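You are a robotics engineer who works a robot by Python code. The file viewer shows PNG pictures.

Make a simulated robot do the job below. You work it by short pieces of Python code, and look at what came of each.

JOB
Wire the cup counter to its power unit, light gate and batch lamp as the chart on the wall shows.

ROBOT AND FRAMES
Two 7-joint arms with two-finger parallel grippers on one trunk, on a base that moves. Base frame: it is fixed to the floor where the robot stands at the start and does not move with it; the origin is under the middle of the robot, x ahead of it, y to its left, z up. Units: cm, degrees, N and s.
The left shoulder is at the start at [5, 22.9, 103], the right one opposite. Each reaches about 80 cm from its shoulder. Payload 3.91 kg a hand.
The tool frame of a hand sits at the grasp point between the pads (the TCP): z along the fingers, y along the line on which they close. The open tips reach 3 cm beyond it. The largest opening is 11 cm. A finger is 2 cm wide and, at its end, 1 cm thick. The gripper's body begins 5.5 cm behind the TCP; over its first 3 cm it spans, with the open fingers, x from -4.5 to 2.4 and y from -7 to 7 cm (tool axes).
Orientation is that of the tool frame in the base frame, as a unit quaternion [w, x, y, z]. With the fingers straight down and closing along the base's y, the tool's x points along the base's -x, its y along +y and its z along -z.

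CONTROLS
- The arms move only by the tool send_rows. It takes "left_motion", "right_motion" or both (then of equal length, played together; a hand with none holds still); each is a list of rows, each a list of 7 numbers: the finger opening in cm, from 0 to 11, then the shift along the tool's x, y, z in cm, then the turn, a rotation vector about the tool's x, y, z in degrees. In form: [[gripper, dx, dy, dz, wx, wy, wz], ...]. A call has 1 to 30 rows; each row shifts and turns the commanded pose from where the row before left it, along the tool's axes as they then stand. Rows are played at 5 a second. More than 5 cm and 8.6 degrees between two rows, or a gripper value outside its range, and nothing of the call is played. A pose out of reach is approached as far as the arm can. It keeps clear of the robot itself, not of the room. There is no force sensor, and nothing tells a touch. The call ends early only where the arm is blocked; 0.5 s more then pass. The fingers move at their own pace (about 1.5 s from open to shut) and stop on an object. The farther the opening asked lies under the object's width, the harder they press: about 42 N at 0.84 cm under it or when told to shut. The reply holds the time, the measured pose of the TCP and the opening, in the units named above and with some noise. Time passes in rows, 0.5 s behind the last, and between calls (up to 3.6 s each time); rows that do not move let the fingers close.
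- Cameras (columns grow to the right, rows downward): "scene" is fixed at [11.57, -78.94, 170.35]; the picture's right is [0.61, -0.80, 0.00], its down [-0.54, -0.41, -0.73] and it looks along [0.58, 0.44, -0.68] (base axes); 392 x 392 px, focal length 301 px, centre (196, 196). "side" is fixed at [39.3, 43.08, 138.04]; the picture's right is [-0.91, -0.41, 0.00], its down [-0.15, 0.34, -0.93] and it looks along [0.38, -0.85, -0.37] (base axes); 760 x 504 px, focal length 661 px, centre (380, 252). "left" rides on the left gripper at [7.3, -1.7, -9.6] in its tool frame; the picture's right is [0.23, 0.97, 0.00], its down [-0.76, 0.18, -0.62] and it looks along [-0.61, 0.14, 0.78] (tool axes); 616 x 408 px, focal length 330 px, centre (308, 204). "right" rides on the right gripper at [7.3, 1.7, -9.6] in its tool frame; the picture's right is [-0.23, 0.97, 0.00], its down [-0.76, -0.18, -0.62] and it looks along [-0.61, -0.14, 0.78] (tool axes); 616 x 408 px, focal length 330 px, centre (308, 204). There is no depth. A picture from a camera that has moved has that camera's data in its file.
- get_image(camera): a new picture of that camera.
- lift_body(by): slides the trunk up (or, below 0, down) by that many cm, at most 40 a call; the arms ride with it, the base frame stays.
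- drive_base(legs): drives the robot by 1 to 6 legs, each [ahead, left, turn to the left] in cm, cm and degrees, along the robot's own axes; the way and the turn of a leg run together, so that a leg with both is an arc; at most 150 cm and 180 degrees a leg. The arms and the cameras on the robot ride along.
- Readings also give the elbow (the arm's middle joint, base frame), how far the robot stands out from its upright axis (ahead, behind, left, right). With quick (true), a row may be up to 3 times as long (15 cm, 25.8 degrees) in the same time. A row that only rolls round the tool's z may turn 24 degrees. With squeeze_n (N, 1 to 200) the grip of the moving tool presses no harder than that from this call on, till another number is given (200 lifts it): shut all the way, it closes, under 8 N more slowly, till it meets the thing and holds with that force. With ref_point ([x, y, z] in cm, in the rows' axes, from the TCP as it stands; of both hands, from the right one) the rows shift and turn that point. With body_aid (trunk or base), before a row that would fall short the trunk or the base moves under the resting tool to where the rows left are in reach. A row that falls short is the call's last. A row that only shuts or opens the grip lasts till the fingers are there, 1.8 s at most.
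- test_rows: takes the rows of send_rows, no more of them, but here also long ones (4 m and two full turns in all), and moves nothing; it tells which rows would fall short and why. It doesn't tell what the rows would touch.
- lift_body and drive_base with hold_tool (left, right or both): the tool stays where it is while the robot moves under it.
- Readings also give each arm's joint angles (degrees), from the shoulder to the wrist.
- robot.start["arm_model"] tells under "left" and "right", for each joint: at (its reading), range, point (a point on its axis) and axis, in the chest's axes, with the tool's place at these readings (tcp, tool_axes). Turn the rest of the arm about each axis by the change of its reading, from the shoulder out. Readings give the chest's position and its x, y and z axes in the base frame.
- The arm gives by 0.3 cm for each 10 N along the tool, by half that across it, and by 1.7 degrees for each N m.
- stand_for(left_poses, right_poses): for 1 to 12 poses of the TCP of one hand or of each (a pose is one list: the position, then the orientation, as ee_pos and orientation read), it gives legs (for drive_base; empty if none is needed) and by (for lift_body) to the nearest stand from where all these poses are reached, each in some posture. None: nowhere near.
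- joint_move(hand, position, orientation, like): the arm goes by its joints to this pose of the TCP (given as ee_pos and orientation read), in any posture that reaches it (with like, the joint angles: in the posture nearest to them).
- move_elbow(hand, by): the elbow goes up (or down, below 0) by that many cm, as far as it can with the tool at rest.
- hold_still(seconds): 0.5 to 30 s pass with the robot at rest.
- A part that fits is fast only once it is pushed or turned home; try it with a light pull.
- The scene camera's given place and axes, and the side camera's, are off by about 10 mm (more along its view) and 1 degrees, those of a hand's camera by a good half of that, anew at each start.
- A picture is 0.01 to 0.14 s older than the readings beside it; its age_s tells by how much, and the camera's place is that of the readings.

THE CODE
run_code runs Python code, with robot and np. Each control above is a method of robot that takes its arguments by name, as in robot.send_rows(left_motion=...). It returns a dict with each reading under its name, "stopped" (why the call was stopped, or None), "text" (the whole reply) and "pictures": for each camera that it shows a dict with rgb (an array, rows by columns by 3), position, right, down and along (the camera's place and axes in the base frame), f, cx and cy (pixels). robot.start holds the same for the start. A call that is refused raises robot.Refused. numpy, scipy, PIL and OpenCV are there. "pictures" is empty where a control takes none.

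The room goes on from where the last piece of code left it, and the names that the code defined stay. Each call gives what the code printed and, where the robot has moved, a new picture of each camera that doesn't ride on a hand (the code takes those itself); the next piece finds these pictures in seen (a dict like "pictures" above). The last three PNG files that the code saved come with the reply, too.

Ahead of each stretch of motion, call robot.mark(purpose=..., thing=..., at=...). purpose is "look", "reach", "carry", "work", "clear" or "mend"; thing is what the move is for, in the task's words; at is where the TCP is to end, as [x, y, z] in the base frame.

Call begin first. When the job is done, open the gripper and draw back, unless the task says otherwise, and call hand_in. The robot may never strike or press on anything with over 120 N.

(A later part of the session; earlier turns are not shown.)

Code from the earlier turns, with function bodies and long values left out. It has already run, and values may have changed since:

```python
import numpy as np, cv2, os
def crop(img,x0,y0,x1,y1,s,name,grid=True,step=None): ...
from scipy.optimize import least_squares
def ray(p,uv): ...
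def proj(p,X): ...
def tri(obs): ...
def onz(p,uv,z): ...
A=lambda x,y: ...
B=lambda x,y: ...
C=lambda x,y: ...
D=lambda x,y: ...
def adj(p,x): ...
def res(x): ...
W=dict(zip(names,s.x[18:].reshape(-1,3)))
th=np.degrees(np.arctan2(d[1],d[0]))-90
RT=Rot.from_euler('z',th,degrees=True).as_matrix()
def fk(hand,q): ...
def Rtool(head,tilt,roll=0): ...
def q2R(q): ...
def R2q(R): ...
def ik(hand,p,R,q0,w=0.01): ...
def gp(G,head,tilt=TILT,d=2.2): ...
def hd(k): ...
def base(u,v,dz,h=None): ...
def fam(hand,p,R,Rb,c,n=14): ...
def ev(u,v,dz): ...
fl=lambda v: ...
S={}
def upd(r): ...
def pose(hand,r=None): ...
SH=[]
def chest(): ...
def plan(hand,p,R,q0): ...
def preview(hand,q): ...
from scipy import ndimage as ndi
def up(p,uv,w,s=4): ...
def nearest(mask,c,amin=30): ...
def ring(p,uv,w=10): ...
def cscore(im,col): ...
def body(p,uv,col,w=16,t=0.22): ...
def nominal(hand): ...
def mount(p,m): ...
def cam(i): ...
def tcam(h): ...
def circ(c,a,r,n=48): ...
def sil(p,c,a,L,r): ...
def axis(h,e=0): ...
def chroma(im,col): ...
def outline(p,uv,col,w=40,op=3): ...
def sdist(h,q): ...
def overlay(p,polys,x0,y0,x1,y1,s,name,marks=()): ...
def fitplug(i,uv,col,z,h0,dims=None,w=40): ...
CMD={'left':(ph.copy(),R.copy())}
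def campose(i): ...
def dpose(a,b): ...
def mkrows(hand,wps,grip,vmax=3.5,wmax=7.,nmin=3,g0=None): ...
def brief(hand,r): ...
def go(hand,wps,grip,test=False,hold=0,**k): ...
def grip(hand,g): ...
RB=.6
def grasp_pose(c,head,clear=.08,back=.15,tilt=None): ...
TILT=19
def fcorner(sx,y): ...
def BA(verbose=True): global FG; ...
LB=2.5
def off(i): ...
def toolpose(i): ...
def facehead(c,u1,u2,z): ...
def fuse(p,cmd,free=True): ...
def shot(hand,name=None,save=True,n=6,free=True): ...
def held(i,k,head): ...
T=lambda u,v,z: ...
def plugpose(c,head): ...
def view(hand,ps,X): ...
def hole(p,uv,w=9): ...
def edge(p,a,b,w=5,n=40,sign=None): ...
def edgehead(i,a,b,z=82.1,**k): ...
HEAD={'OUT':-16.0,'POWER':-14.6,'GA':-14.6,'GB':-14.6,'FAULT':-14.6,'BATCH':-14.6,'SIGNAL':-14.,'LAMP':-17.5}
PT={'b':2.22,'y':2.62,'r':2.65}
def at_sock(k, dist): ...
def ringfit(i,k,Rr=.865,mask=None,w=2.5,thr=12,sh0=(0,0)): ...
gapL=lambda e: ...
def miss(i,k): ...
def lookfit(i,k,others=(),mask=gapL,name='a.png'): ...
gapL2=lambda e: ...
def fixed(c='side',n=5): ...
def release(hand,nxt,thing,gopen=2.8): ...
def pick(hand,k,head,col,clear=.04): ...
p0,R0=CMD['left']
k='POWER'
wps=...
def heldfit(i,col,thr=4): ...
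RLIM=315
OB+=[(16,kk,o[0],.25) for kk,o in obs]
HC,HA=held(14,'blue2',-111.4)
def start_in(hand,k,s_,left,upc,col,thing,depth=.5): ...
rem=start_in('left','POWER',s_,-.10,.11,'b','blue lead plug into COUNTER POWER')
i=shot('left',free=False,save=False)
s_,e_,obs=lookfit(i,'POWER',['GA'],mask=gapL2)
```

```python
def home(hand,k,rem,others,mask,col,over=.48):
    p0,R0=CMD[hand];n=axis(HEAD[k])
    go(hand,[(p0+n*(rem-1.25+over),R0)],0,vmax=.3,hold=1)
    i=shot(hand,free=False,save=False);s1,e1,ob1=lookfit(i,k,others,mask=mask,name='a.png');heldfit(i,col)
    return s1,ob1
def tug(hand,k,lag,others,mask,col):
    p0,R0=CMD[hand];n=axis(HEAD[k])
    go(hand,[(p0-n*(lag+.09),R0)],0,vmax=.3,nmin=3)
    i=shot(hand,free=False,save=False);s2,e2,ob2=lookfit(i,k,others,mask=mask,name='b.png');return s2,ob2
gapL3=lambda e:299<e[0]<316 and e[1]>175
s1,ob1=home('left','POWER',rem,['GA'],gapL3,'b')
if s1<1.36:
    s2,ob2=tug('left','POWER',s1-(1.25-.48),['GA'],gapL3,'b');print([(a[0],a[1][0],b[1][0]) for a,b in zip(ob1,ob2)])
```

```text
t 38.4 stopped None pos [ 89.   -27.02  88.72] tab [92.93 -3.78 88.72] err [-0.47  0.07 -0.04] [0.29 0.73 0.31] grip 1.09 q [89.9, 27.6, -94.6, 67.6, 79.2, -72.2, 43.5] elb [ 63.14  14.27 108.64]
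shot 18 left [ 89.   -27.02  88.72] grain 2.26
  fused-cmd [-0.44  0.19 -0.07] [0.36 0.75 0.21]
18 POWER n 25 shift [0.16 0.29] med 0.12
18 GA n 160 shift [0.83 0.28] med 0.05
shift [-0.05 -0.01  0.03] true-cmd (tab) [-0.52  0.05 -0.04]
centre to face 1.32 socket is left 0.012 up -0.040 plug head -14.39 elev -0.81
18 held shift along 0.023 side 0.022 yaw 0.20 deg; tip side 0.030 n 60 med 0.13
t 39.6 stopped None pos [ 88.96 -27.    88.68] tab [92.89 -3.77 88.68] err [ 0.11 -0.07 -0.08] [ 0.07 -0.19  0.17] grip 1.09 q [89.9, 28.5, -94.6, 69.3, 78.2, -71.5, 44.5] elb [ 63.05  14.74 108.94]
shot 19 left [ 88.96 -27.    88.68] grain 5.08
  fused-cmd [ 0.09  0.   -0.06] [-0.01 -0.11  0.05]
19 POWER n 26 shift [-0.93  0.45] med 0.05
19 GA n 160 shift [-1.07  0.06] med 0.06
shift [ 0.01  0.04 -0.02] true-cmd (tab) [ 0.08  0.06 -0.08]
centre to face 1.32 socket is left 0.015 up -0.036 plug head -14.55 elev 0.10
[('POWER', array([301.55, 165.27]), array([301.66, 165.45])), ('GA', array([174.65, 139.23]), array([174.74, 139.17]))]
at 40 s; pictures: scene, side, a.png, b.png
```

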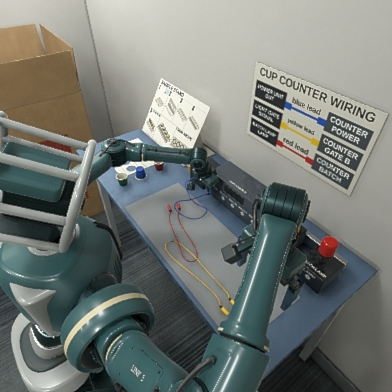

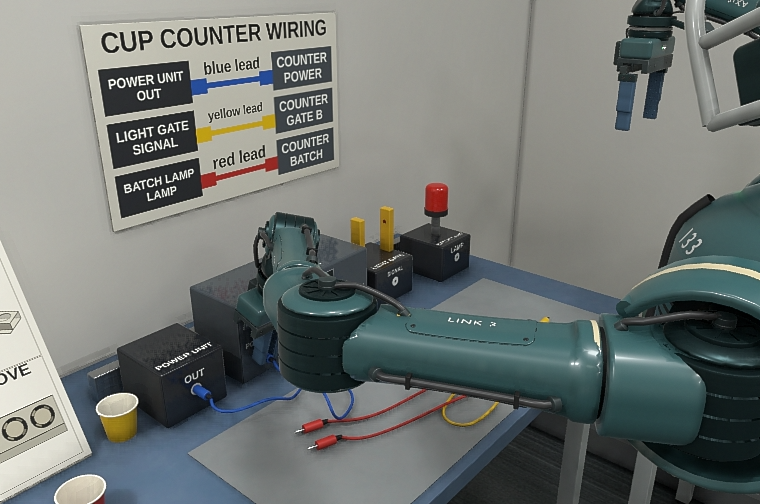

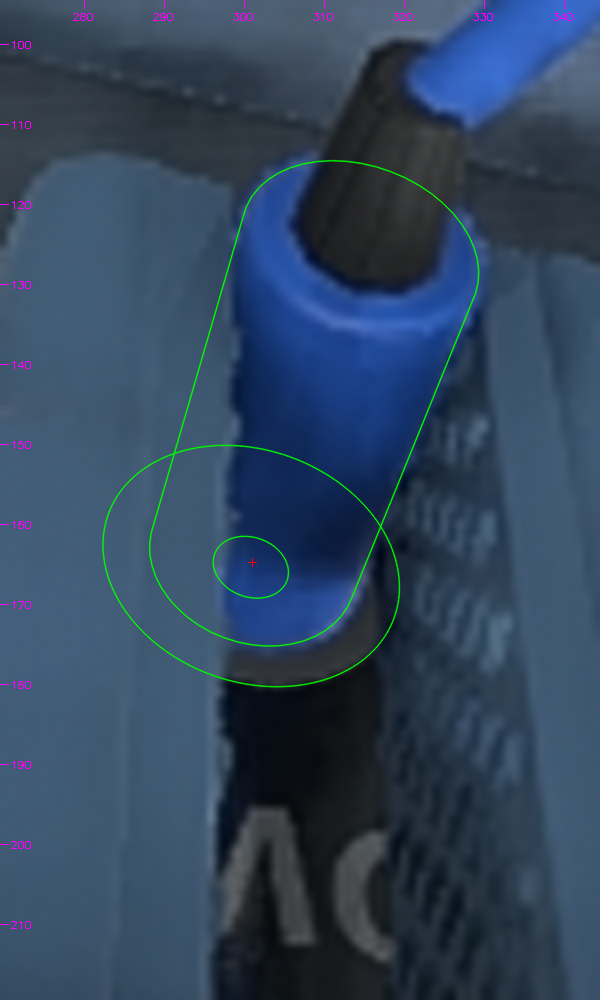

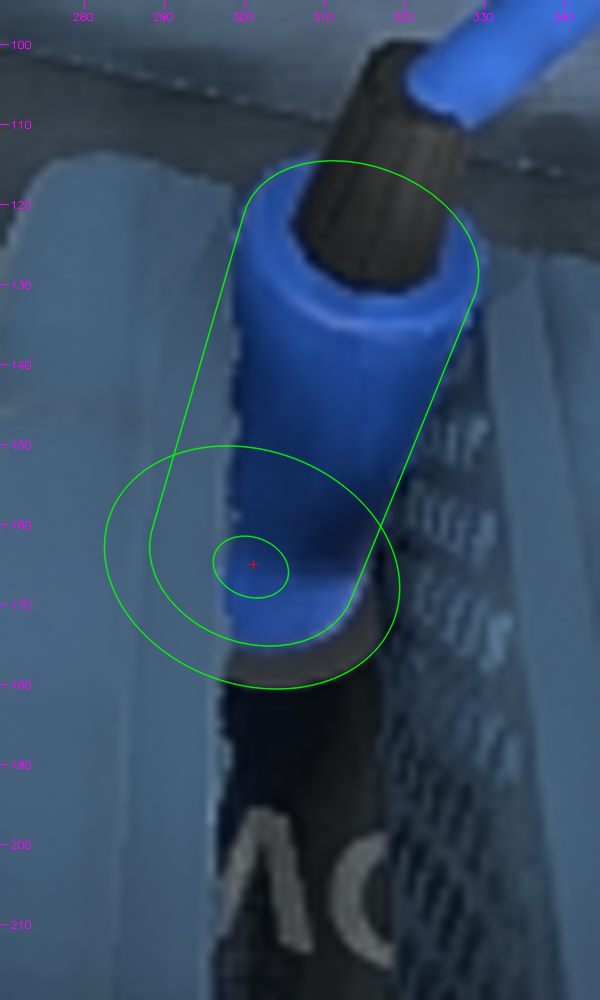

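```python
pu,R0=release('left',None,'blue lead plug in COUNTER POWER')
hy=-102.5
pg,Rg=grasp_pose(W['yel1'],hy,clear=.05)
pre=(pg+[0,0,2.4]-axis(hy)*.6,Rg)
wps=[(pu,R0),(T(83,-15,95.5),Rtool(th-28,TILT)),(T(72,-34,93),Rtool(th-70,TILT)),pre]
go('left',wps,2.8,test=True)
robot.mark(purpose='reach',thing='yellow lead plug',at=fl(pg))
go('left',wps,2.8,vmax=3.5,wmax=7)
i=shot('left');print(proj(cam(i),W['yel1']))
oo={k:fitplug(i,proj(cam(i),W[k]),'y',W[k][2],hy,w=45) for k in('yel1','yel2')};print(W['yel1'],W['yel2'])
overlay(SH[i],[o[3] for o in oo.values()],190,50,390,200,6,'a.png',[o[2] for o in oo.values()]);
crop(fixed()['rgb'],160,310,420,470,5,'b.png');
```

```text
t 40.4 stopped None pos [ 88.82 -26.89  88.67] tab [92.73 -3.7  88.67] err [-0.03  0.04 -0.09] [ 0.07 -0.19  0.17] grip 2.81 q [89.9, 28.7, -94.7, 69.9, 78.1, -71.5, 44.9] elb [ 63.    14.8  109.02]
17 every row is in reach
t 44.2 stopped None pos [ 55.44 -59.03  87.67] tab [ 68.5  -43.2   87.67] err [ 0.02 -0.14 -0.1 ] [ 0.4  -0.07  0.07] grip 2.81 q [87.1, -13.3, -92.3, 71.0, 88.7, -68.9, -2.5] elb [ 64.09  -7.19 107.11]
shot 20 left [ 55.44 -59.03  87.67] grain 2.05
  fused-cmd [ 0.05 -0.08 -0.09] [ 0.33 -0.07  0.08]
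[306.78 119.8 ]
20 y c [ 55.   -60.53  82.8 ] head -103.19 dims [2.42 0.61] med 0.11
20 y c [ 51.23 -59.66  82.8 ] head -102.50 dims [2.45 0.62] med 0.12
[ 55.05 -60.56  82.8 ] [ 51.28 -59.71  82.8 ]
at 44 s; pictures: scene, side, left.png, a.png, b.png
```

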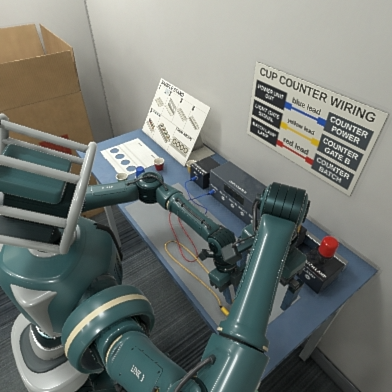

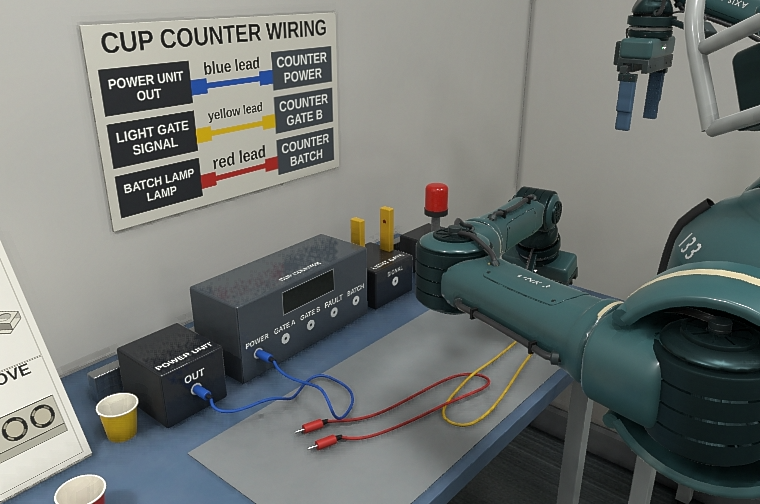

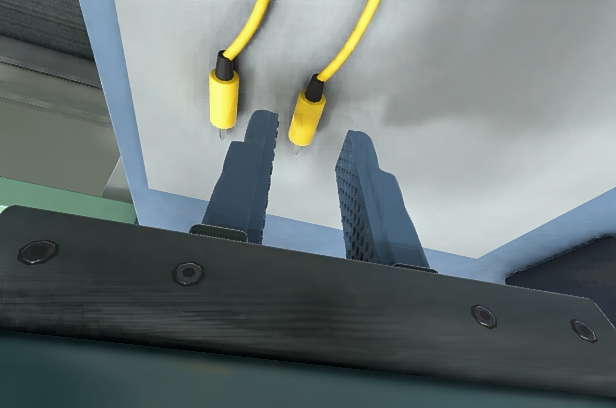

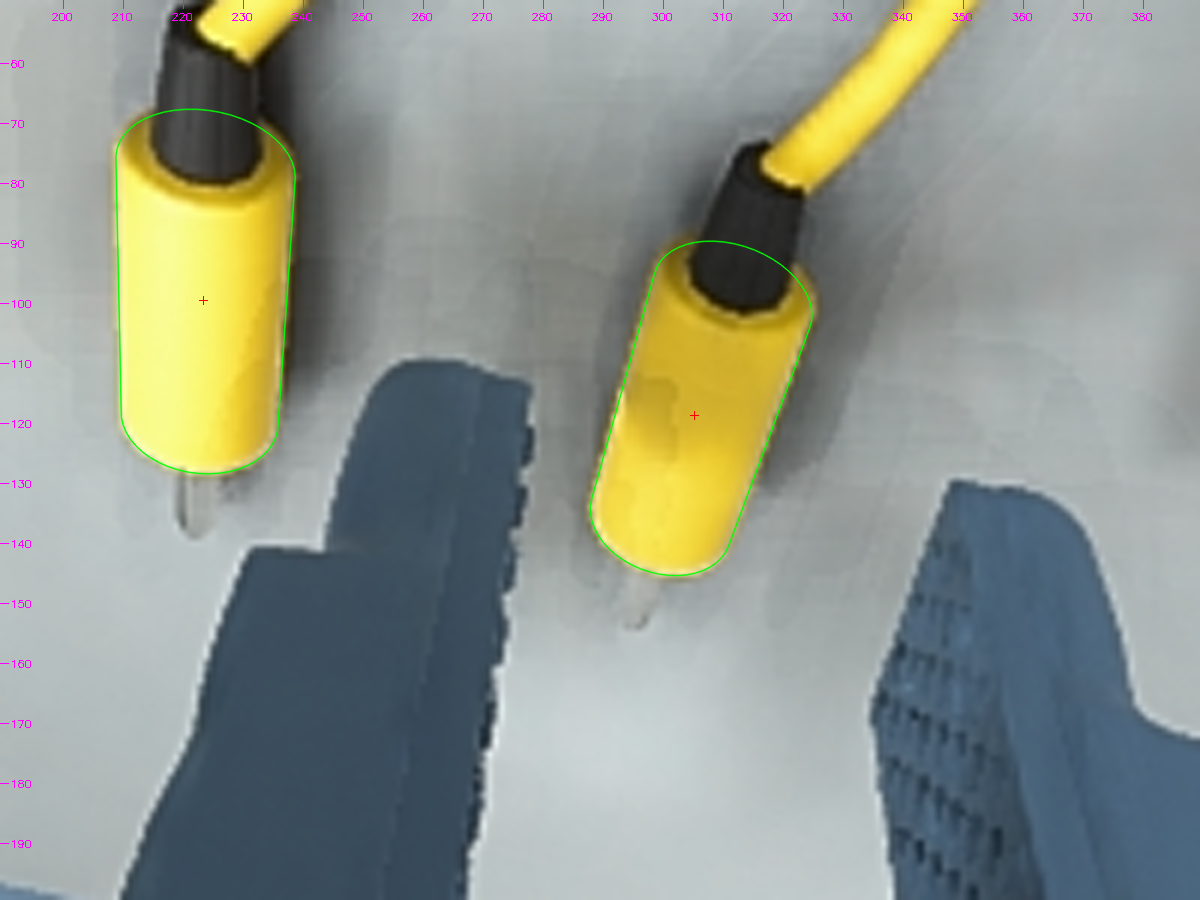

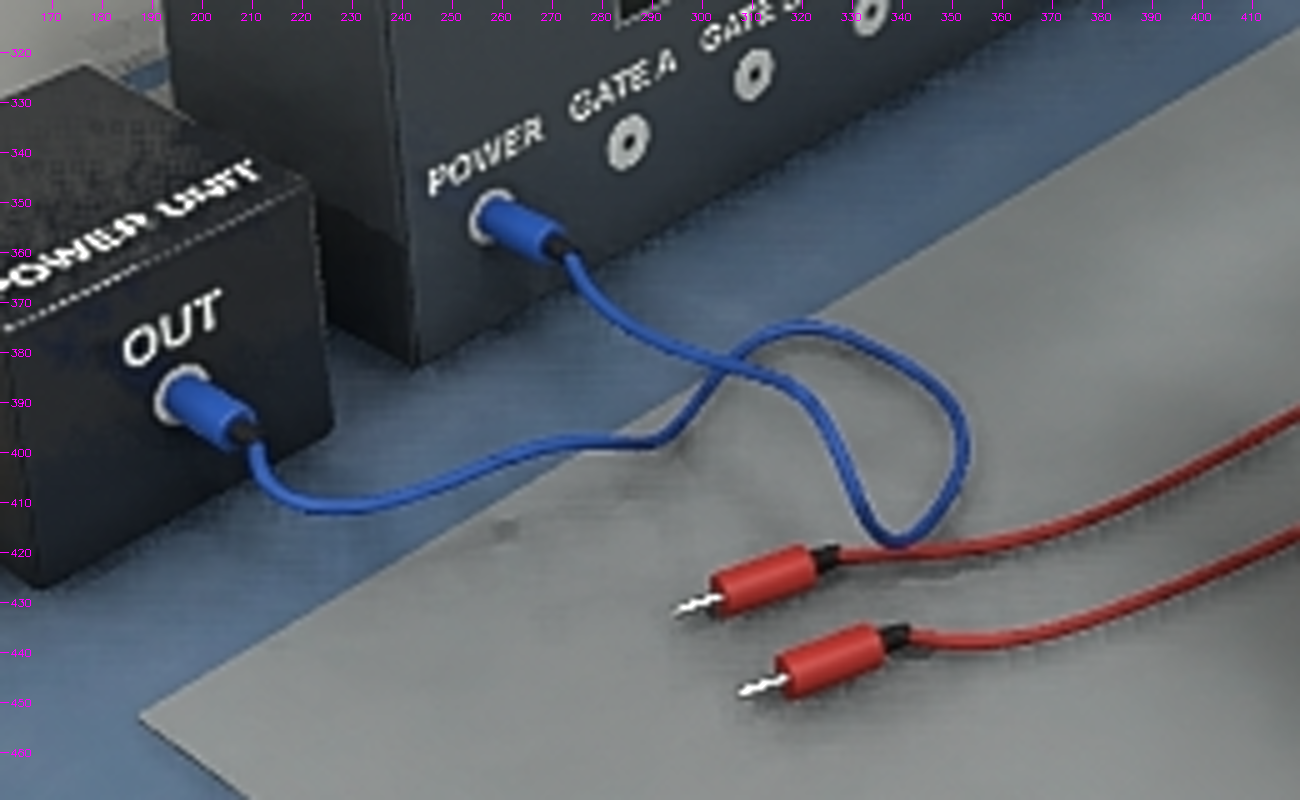

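```python
def outline(p,uv,col,w=40,op=3):
    im,o,s=up(p,uv,w);g=chroma(im,col) if col=='b' else cscore(im,col);c=((np.array(uv)-o)*s).astype(int)
    v=np.median(g[c[1]-12:c[1]+12,c[0]-12:c[0]+12]);bg=np.median(g)
    m=g>bg+(v-bg)*(.42 if col=='b' else .5)
    if col!='b':m&=im.max(2)>70
    m=ndi.binary_opening(m,iterations=op);d,ce,m=nearest(m,c,200)
    cs=max(cv2.findContours(m.astype(np.uint8),cv2.RETR_EXTERNAL,cv2.CHAIN_APPROX_NONE)[0],key=len)[:,0,:]
    return o+(cs[::2]+.5)/s
oo={k:fitplug(20,proj(cam(20),W[k]),'y',W[k][2],hy,w=45) for k in('yel1','yel2')}
OB+=[(20,k,o[2],.3) for k,o in oo.items()];OB.append((20,'mat_br',np.array([476.5,258.5]),1.))
BA(['yel1','yel2'])
hy=-103.0
i,j,o=pick('left','yel1',hy,'y')
OB.append((i,'yel1',o[2],.3));BA(['yel1','GB']);HC,HA=held(i,'yel1',hy);heldfit(j,'y');ih=i
```

```text
20 y c [ 55.02 -60.47  82.8 ] head -102.74 dims [2.48 0.58] med 0.14
20 y c [ 51.26 -59.63  82.8 ] head -102.20 dims [2.45 0.63] med 0.19
rms 0.44 MT {'left': array([-0.17,  0.57,  0.38, -0.26,  0.66, -0.23]), 'right': array([ 0.26,  0.05,  0.48,  0.53, -0.03, -0.46])} FG [0.97 2.93 0.06]
yel1 [ 55.04 -60.55  82.77] [ 68.49 -44.77  82.77] [0.03 0.04 0.13]
yel2 [ 51.27 -59.7   82.77] [ 64.63 -44.9   82.77] [0.04 0.05 0.13]
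DS {13: array([-0.01,  0.01, -0.05,  0.03, -0.01,  0.02]), 14: array([-0.  , -0.02,  0.02, -0.02,  0.  ,  0.  ]), 16: array([-0.01,  0.03, -0.  ,  0.03,  0.  ,  0.  ]), 20: array([ 0.02, -0.03,  0.02, -0.02, -0.  ,  0.01])}
fingers 0.6
t 45.4 stopped None pos [ 55.35 -59.52  85.33] tab [ 68.53 -43.7   85.33] err [ 0.06 -0.06 -0.06] [-0.13 -0.4   0.23] grip 2.81 q [84.5, -14.2, -94.0, 69.7, 86.6, -66.7, -3.1] elb [ 63.59  -7.76 105.63]
shot 21 left [ 55.35 -59.52  85.33] grain 1.11
  fused-cmd [ 0.03 -0.   -0.08] [-0.05 -0.32  0.17]
21 y c [ 55.05 -60.5   82.77] head -103.00 dims [2.51 0.58] med 0.18
t 46.2 stopped None pos [ 55.36 -59.54  85.32] tab [ 68.55 -43.71  85.32] err [ 0.07 -0.08 -0.07] [ 0.24 -0.1   0.25] grip 1.1 q [84.5, -14.5, -93.8, 69.1, 87.0, -67.2, -3.6] elb [ 63.79  -7.88 105.4 ]
shot 22 left [ 55.36 -59.54  85.32] grain 6.64
  fused-cmd [ 0.09 -0.04 -0.03] [ 0.29 -0.08  0.22]
rms 0.44 MT {'left': array([-0.17,  0.57,  0.39, -0.25,  0.66, -0.23]), 'right': array([ 0.26,  0.05,  0.49,  0.54, -0.03, -0.45])} FG [0.97 2.94 0.06]
GB [ 88.37 -38.35  86.08] [ 95.17 -14.91  86.08] [0.04 0.05 0.13]
yel1 [ 55.04 -60.54  82.76] [ 68.49 -44.77  82.76] [0.03 0.04 0.13]
DS {14: array([-0.  , -0.01,  0.02, -0.02,  0.  ,  0.  ]), 16: array([-0.01,  0.03, -0.  ,  0.03,  0.  ,  0.  ]), 20: array([ 0.02, -0.02,  0.01, -0.02, -0.  ,  0.02]), 21: array([-0.01, -0.01,  0.01, -0.01,  0.  , -0.  ])}
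fingers 0.6
held [-0.2   0.    2.79] [-0.95  0.    0.33] tilt 18.987436339906736
22 held shift along 0.054 side 0.009 yaw -0.22 deg; tip side 0.000 n 60 med 0.08
at 46 s; pictures: scene, side, a.png
```

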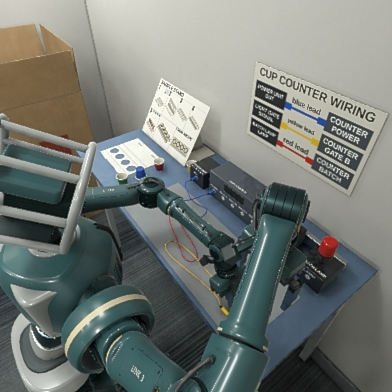

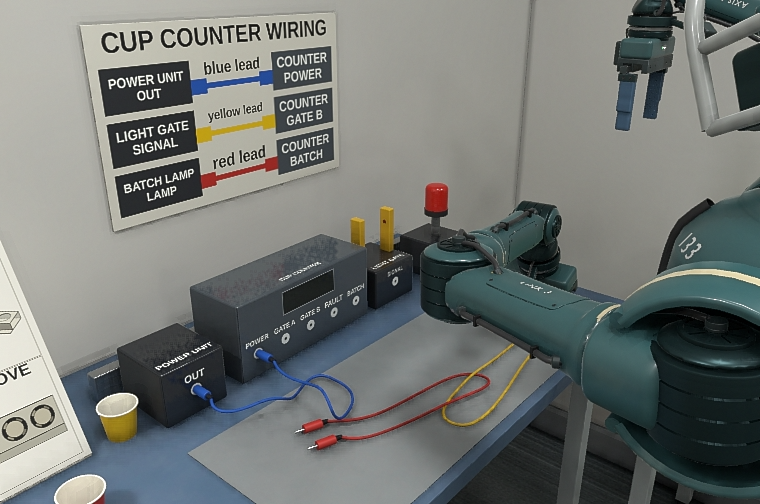

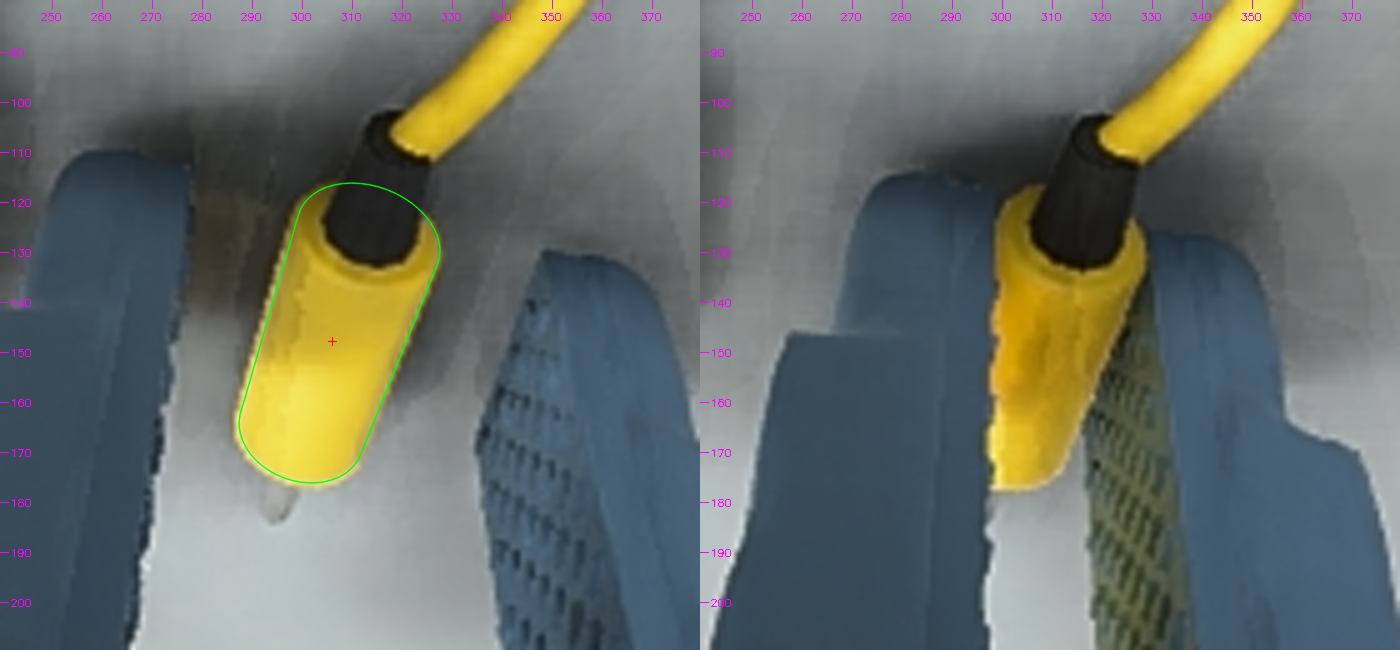

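```python
HC=HC+HA*.04
p0,R0=CMD['left'];k='GB'
robot.mark(purpose='carry',thing='yellow lead plug to COUNTER GATE B',at=fl(at_sock(k,1.25)[0]))
wps=[(p0+[0,0,2.5],R0),plugpose(T(76,-39,88.5),th-62),plugpose(T(84.5,-27,88),th-25),plugpose(T(89.3,-16.3,86.6),th-2),at_sock(k,PT['y']+.6)]
go('left',wps,0,vmax=3.0,wmax=6.5,hold=1)
i=shot('left')
s_,e_,obs=lookfit(i,k,['GA','FAULT','BATCH'])
OB+=[(i,kk,o[0],.25) for kk,o in obs];BA(['GB','BATCH']);HC,HA=held(ih,'yel1',hy);HC=HC+HA*.04;hx=heldfit(i,'y');s_,e_=miss(i,k)
```

```text
t 50.1 stopped None pos [ 84.11 -37.35  88.79] tab [ 90.8  -15.01  88.79] err [-0.04 -0.1   0.13] [ 0.33 -0.32 -0.13] grip 1.1 q [90.4, 14.9, -95.8, 67.2, 76.5, -73.9, 56.2] elb [ 64.82   7.41 109.33]
shot 23 left [ 84.11 -37.35  88.79] grain 1.21
  fused-cmd [ 0.   -0.04  0.07] [ 0.23 -0.22 -0.1 ]
23 GB n 56 shift [ 0.38 -0.28] med 0.05
23 GA n 160 shift [ 0.4  -0.24] med 0.05
23 FAULT n 160 shift [ 0.31 -0.22] med 0.06
23 BATCH n 160 shift [-0.01 -0.2 ] med 0.05
shift [ 0.02 -0.02 -0.  ] true-cmd (tab) [ 0.04 -0.05  0.06]
centre to face 3.18 socket is left 0.042 up -0.077 plug head -14.70 elev 0.16
rms 0.43 MT {'left': array([-0.18,  0.56,  0.39, -0.25,  0.67, -0.22]), 'right': array([ 0.26,  0.04,  0.49,  0.54, -0.02, -0.46])} FG [0.97 2.94 0.06]
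BATCH [ 85.52 -49.2   86.08] [ 95.14 -26.13  86.08] [0.04 0.05 0.13]
GB [ 88.36 -38.34  86.08] [ 95.16 -14.9   86.08] [0.04 0.04 0.13]
DS {16: array([-0.01,  0.03, -0.  ,  0.03,  0.01,  0.  ]), 20: array([ 0.02, -0.02,  0.01, -0.01, -0.01,  0.02]), 21: array([-0.01, -0.01,  0.01, -0.01,  0.  , -0.  ]), 23: array([ 0.01, -0.01,  0.  ,  0.  , -0.01, -0.01])}
fingers 0.6
held [-0.2   0.    2.79] [-0.95  0.    0.33] tilt 18.986890652088306
23 held shift along 0.030 side 0.015 yaw -0.50 deg; tip side -0.004 n 60 med 0.09
centre to face 3.18 socket is left 0.043 up -0.083 plug head -14.71 elev 0.17
at 50 s; pictures: scene, side, left.png, a.png
```

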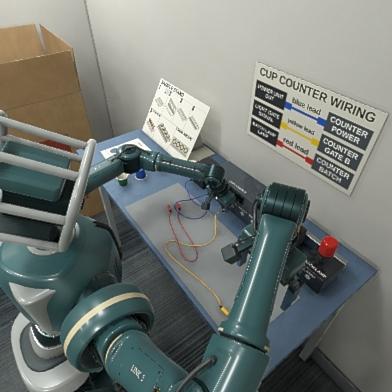

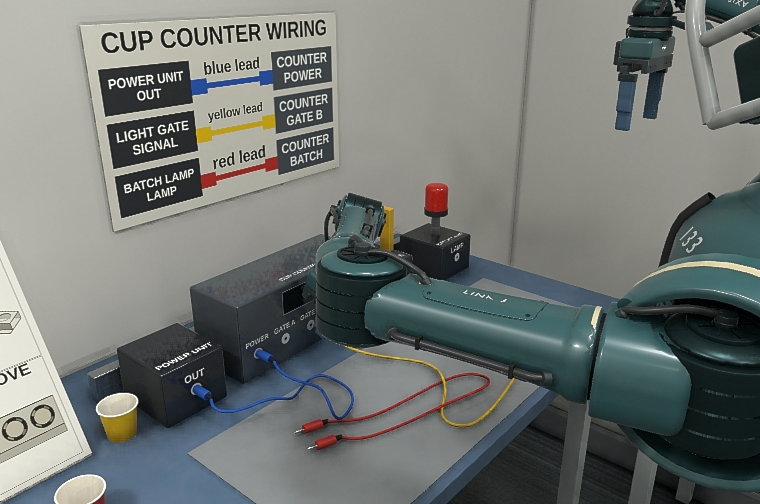

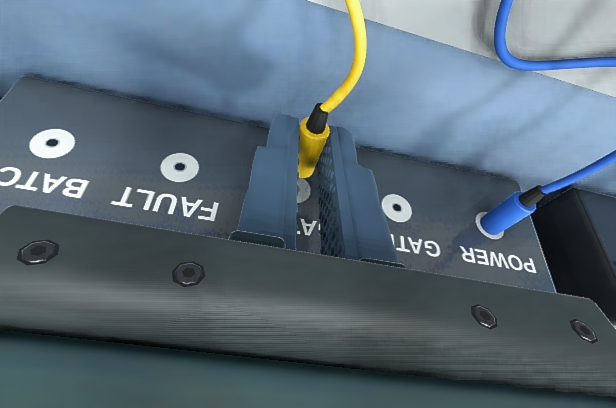

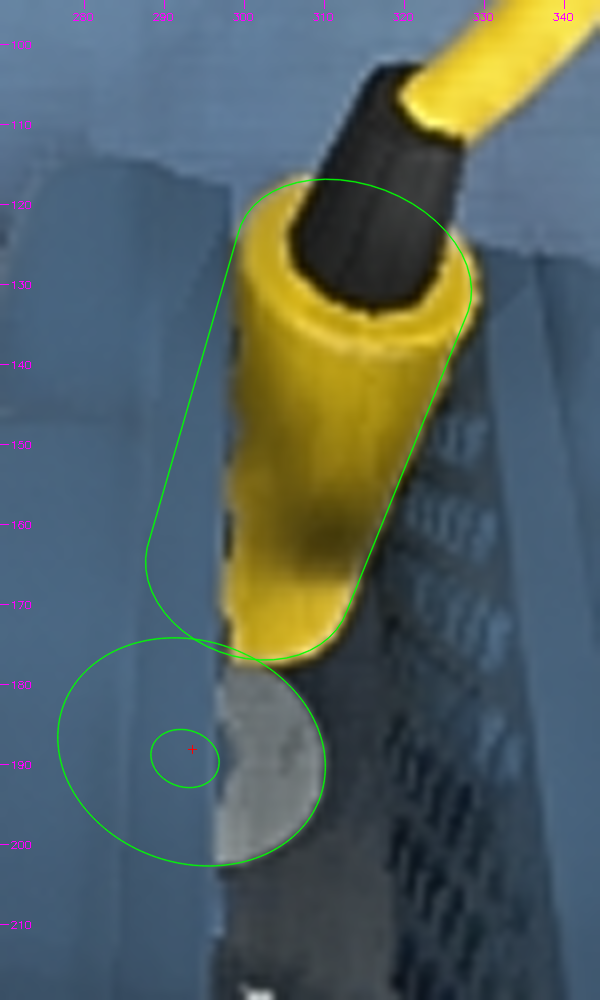

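```python
rem=start_in('left','GB',s_,.03,-.10,'y','yellow lead plug into COUNTER GATE B',depth=.55);print('commanded dist',rem)
i=shot('left',free=False,save=False);s_,e_,obs=lookfit(i,'GB',['GA','FAULT','BATCH'],mask=gapL);heldfit(i,'y');
```

```text
t 51.7 stopped None pos [ 85.27 -37.47  88.73] tab [ 91.95 -14.84  88.73] err [0.04 0.03 0.17] [ 0.08 -0.06  0.16] grip 1.1 q [89.8, 13.3, -95.2, 63.0, 77.0, -73.6, 53.4] elb [ 65.14   6.76 109.3 ]
commanded dist 2.0700000000000003
shot 24 left [ 85.27 -37.47  88.73] grain 1.26
  fused-cmd [0.05 0.03 0.1 ] [ 0.09 -0.02  0.09]
24 GB n 38 shift [0.92 0.66] med 0.14
24 GA n 160 shift [0.76 0.59] med 0.05
24 FAULT n 160 shift [1.48 0.82] med 0.15
24 BATCH n 160 shift [2.11 1.07] med 0.06
shift [-0.06 -0.05  0.  ] true-cmd (tab) [-0.   -0.01  0.11]
centre to face 2.10 socket is left -0.020 up -0.009 plug head -14.51 elev -0.00
24 held shift along 0.027 side 0.015 yaw -0.40 deg; tip side -0.001 n 60 med 0.07
at 52 s; pictures: scene, side, a.png
```

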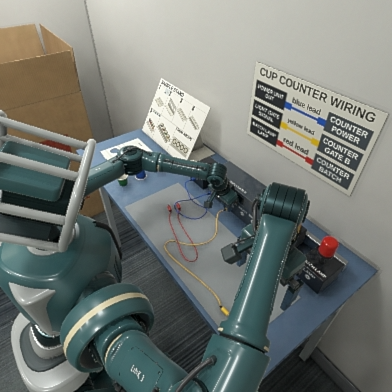

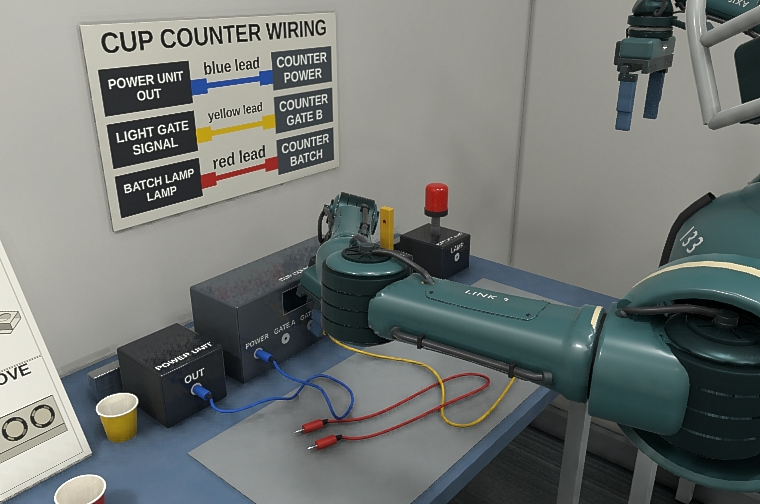

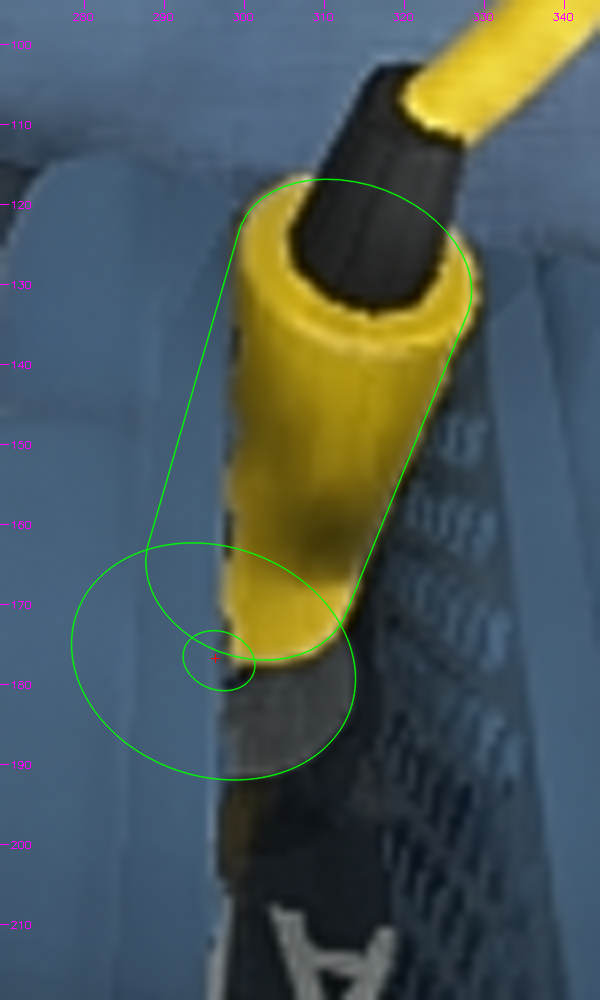

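```python
s1,ob1=home('left','GB',rem,['GA','FAULT'],gapL2,'y')
if s1<1.36:
    s2,ob2=tug('left','GB',s1-(1.25-.48),['GA','FAULT'],gapL2,'y');print([(a[0],a[1][0],b[1][0]) for a,b in zip(ob1,ob2)])
```

```text
t 53.4 stopped None pos [ 86.07 -37.69  88.81] tab [ 92.78 -14.85  88.81] err [-0.42  0.14  0.25] [0.3  0.61 0.07] grip 1.1 q [89.4, 11.5, -94.5, 58.4, 78.0, -73.9, 50.4] elb [ 65.47   5.99 109.12]
shot 25 left [ 86.07 -37.69  88.81] grain 2.35
  fused-cmd [-0.41  0.17  0.2 ] [0.3  0.66 0.05]
25 GB n 17 shift [ 0.01 -2.89] med 0.05
25 GA n 160 shift [1.32 1.33] med 0.06
25 FAULT n 160 shift [1.59 1.6 ] med 0.06
shift [-0.02 -0.04  0.02] true-cmd (tab) [-0.45  0.02  0.21]
centre to face 1.28 socket is left -0.046 up -0.083 plug head -14.55 elev -0.72
25 held shift along 0.024 side 0.014 yaw -0.45 deg; tip side -0.004 n 60 med 0.06
t 54.5 stopped None pos [ 86.03 -37.68  88.77] tab [ 92.74 -14.85  88.77] err [ 0.12 -0.    0.21] [-0.04 -0.05  0.14] grip 1.1 q [89.5, 12.3, -94.6, 60.1, 77.1, -73.4, 51.6] elb [ 65.4    6.65 109.14]
shot 26 left [ 86.03 -37.68  88.77] grain 4.92
  fused-cmd [0.13 0.05 0.12] [-0.05 -0.    0.1 ]
26 GB n 17 shift [ 0.64 -3.94] med 0.05
26 GA n 160 shift [1.64 0.44] med 0.05
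26 FAULT n 160 shift [2.12 0.99] med 0.14
shift [-0.01 -0.06  0.06] true-cmd (tab) [0.12 0.02 0.18]
centre to face 1.28 socket is left -0.045 up -0.078 plug head -14.50 elev 0.02
[('GB', array([299.14, 162.63]), array([299.32, 162.47])), ('GA', array([413.13, 189.76]), array([413.14, 190.07])), ('FAULT', array([174.24, 141.37]), array([174.25, 141.31]))]
at 55 s; pictures: scene, side, a.png, b.png
```

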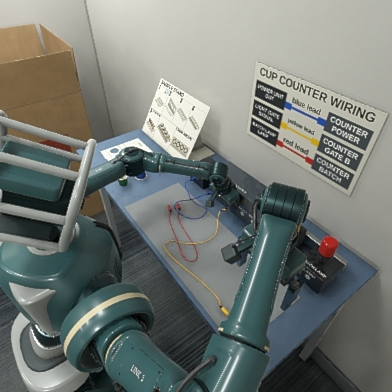

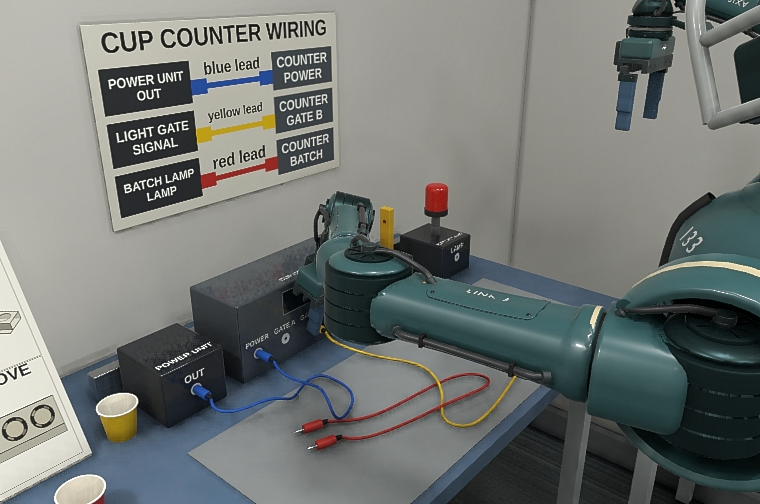

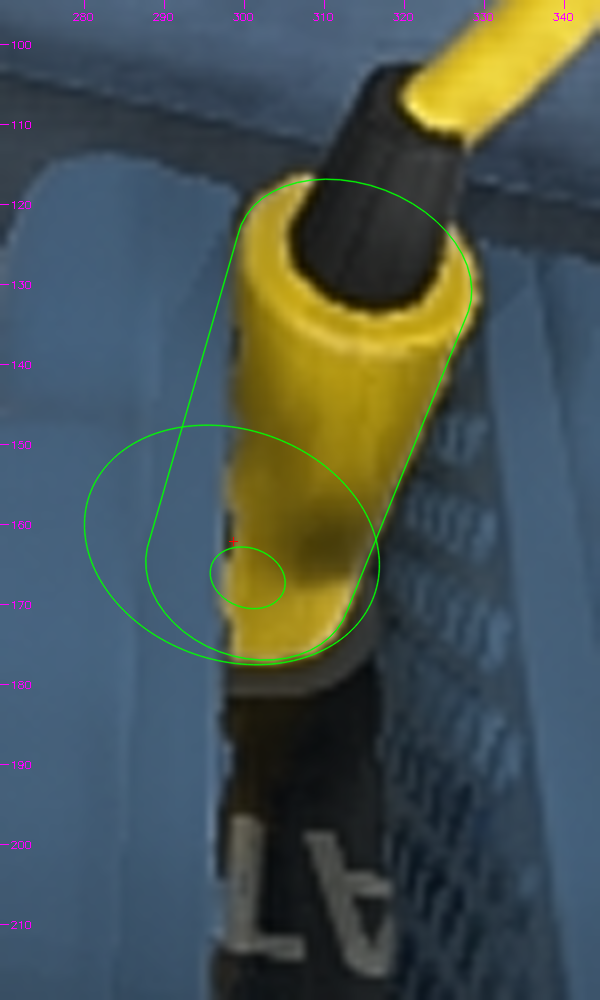

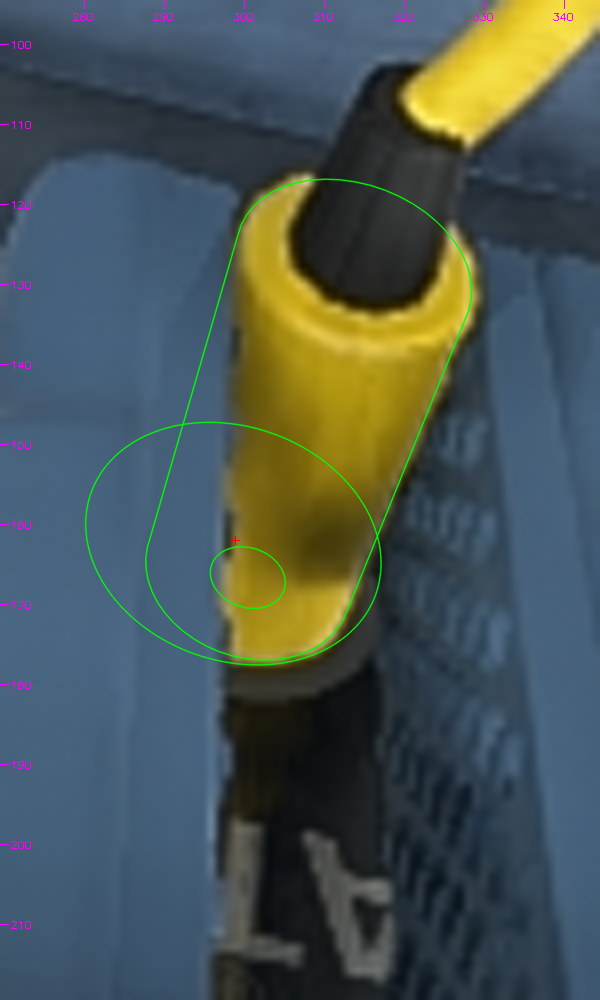

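```python
def segd(a,b,c,d):
    s=np.linspace(0,1,25)[:,None];A_=a+(b-a)*s;B_=c+(d-c)*s;return np.linalg.norm(A_[:,None]-B_[None],axis=2).min()
def links(hand,q):
    Rb,c=chest();t,R,el=fk(hand,q);sh=np.array([5,22.9 if hand=='left' else -22.9,0]);wr=t-19*R[:,2]
    return [Rb@x+c for x in(sh,el,wr,t)]
so=cam('side')['position']
for u,v,z,h,tl in[(66,22,100,0,30),(66,33,100,15,35),(70,35,98,10,30),(62,40,98,20,35),(72,15,125,0,60),(70,28,112,10,50)]:
    p,R=T(u,v,z),Rtool(th+h,tl);q,e=plan('left',p,R,S['left_joint angles']);Lk=links('left',q)
    occ={k:round(min(segd(so,W[k],Lk[j],Lk[j+1]) for j in range(3))) for k in('OUT','POWER','GB','BATCH','SIGNAL','LAMP','red1')}
    print((u,v,z,h,tl),np.round(q),round(e,1),np.round(Lk[1]@RT),occ)
# right arm options for the second yellow plug
pg,Rg=grasp_pose(W['yel2'],-102.4);ph=pg-11*Rg[:,2]
for q0 in([99,50,-110,127,82,-96,166],[99,50,-110,127,-98,96,-14],[70,40,-70,127,60,-100,140]):
    for pp in(ph,pg):
        q,e=plan('right',pp,Rg,q0);print(np.round(q),round(e,2),np.round(links('right',q)[1]@RT))
```

```text
(66, 22, 100, 0, 30) [ 65. 108. -55. 128.  90. -67.  26.] 0.0 [ 28.  32. 114.] {'OUT': 6, 'POWER': 3, 'GB': 1, 'BATCH': 2, 'SIGNAL': 5, 'LAMP': 8, 'red1': 4}
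(66, 33, 100, 15, 35) [ 71. 113. -65. 117.  86. -61.  25.] 0.0 [ 26.  32. 114.] {'OUT': 2, 'POWER': 1, 'GB': 4, 'BATCH': 7, 'SIGNAL': 9, 'LAMP': 11, 'red1': 1}
(70, 35, 98, 10, 30) [ 65. 103. -61. 104.  89. -64.  14.] 0.0 [ 31.  33. 113.] {'OUT': 2, 'POWER': 5, 'GB': 7, 'BATCH': 10, 'SIGNAL': 11, 'LAMP': 13, 'red1': 3}
(62, 40, 98, 20, 35) [ 78. 119. -76. 110.  88. -58.  15.] 0.0 [ 22.  31. 113.] {'OUT': 5, 'POWER': 7, 'GB': 9, 'BATCH': 11, 'SIGNAL': 12, 'LAMP': 14, 'red1': 4}
(72, 15, 125, 0, 60) [116.  78. -63. 117.  81. -88.  39.] 0.0 [ 42.  32. 114.] {'OUT': 10, 'POWER': 7, 'GB': 5, 'BATCH': 3, 'SIGNAL': 1, 'LAMP': 4, 'red1': 4}
(70, 28, 112, 10, 50) [ 74. 106. -47. 118.  84. -67.  29.] 0.0 [ 29.  33. 113.] {'OUT': 6, 'POWER': 6, 'GB': 3, 'BATCH': 2, 'SIGNAL': 2, 'LAMP': 6, 'red1': 6}
[ 122.   38. -117.  124.  104.  -90.  165.] 0.0 [ 56. -61. 122.]
[  95.   47. -108.  125.   79.  -95.  165.] 0.0 [ 56. -65. 111.]
[ 120.   39. -114.  124.  -78.   93.  -15.] 0.0 [ 56. -62. 121.]
[ 100.   46. -114.  125.  -99.   91.  -14.] 0.0 [ 56. -65. 112.]
[ 122.   38. -117.  124.  104.  -90.  165.] 0.0 [ 56. -61. 122.]
[  95.   47. -108.  125.   79.  -95.  165.] 0.0 [ 56. -65. 111.]
at 55 s; pictures: none, as the robot has not moved
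```

```python
p0,R0=CMD['left'];park=(T(71,32,99),Rtool(th+8,30))
robot.mark(purpose='clear',thing='yellow lead plug in COUNTER GATE B',at=fl(park[0]))
grip('left',2.8)
wps=[(p0-R0[:,2]*4.5,R0),(T(84,-5,99),Rtool(th,23)),park]
gf=lambda s:2.8 if s<.3 else 8.
go('left',wps,gf,test=True)
go('left',wps,gf,vmax=3.8)
ps=fixed();crop(ps['rgb'],230,270,600,470,3,'a.png')
pc=fixed('scene');crop(pc['rgb'],150,165,270,325,7,'b.png')
i=shot('right');ir0=i
for k in('yel2','SIGNAL','LAMP','mat_br'):print(k,proj(cam(i),W[k]),proj(cam(1),W[k]))
```

```text
t 55.1 stopped None pos [ 85.88 -37.66  88.66] tab [ 92.59 -14.87  88.66] err [-0.03  0.02  0.1 ] [-0.04 -0.05  0.14] grip 2.79 q [89.4, 12.3, -94.7, 60.2, 77.0, -73.3, 51.7] elb [ 65.32   6.47 108.86]
19 every row is in reach
t 59.1 stopped None pos [76.54 13.23 99.07] tab [70.76 32.04 99.07] err [-0.22  0.1   0.07] [-0.   -0.08 -0.09] grip 8.01 q [99.2, 98.9, -85.5, 106.4, 83.9, -74.6, 16.9] elb [ 32.1   33.36 108.44]
shot 27 right [ 45.25 -69.74 119.42] grain 2.56
yel2 [402.35  23.44] [402.99  24.25]
SIGNAL [469.01 210.91] [469.35 211.62]
LAMP [365.35 217.01] [365.69 217.56]
mat_br [344.45 182.37] [344.83 182.89]
at 59 s; pictures: scene, side, a.png, b.png, right.png
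```

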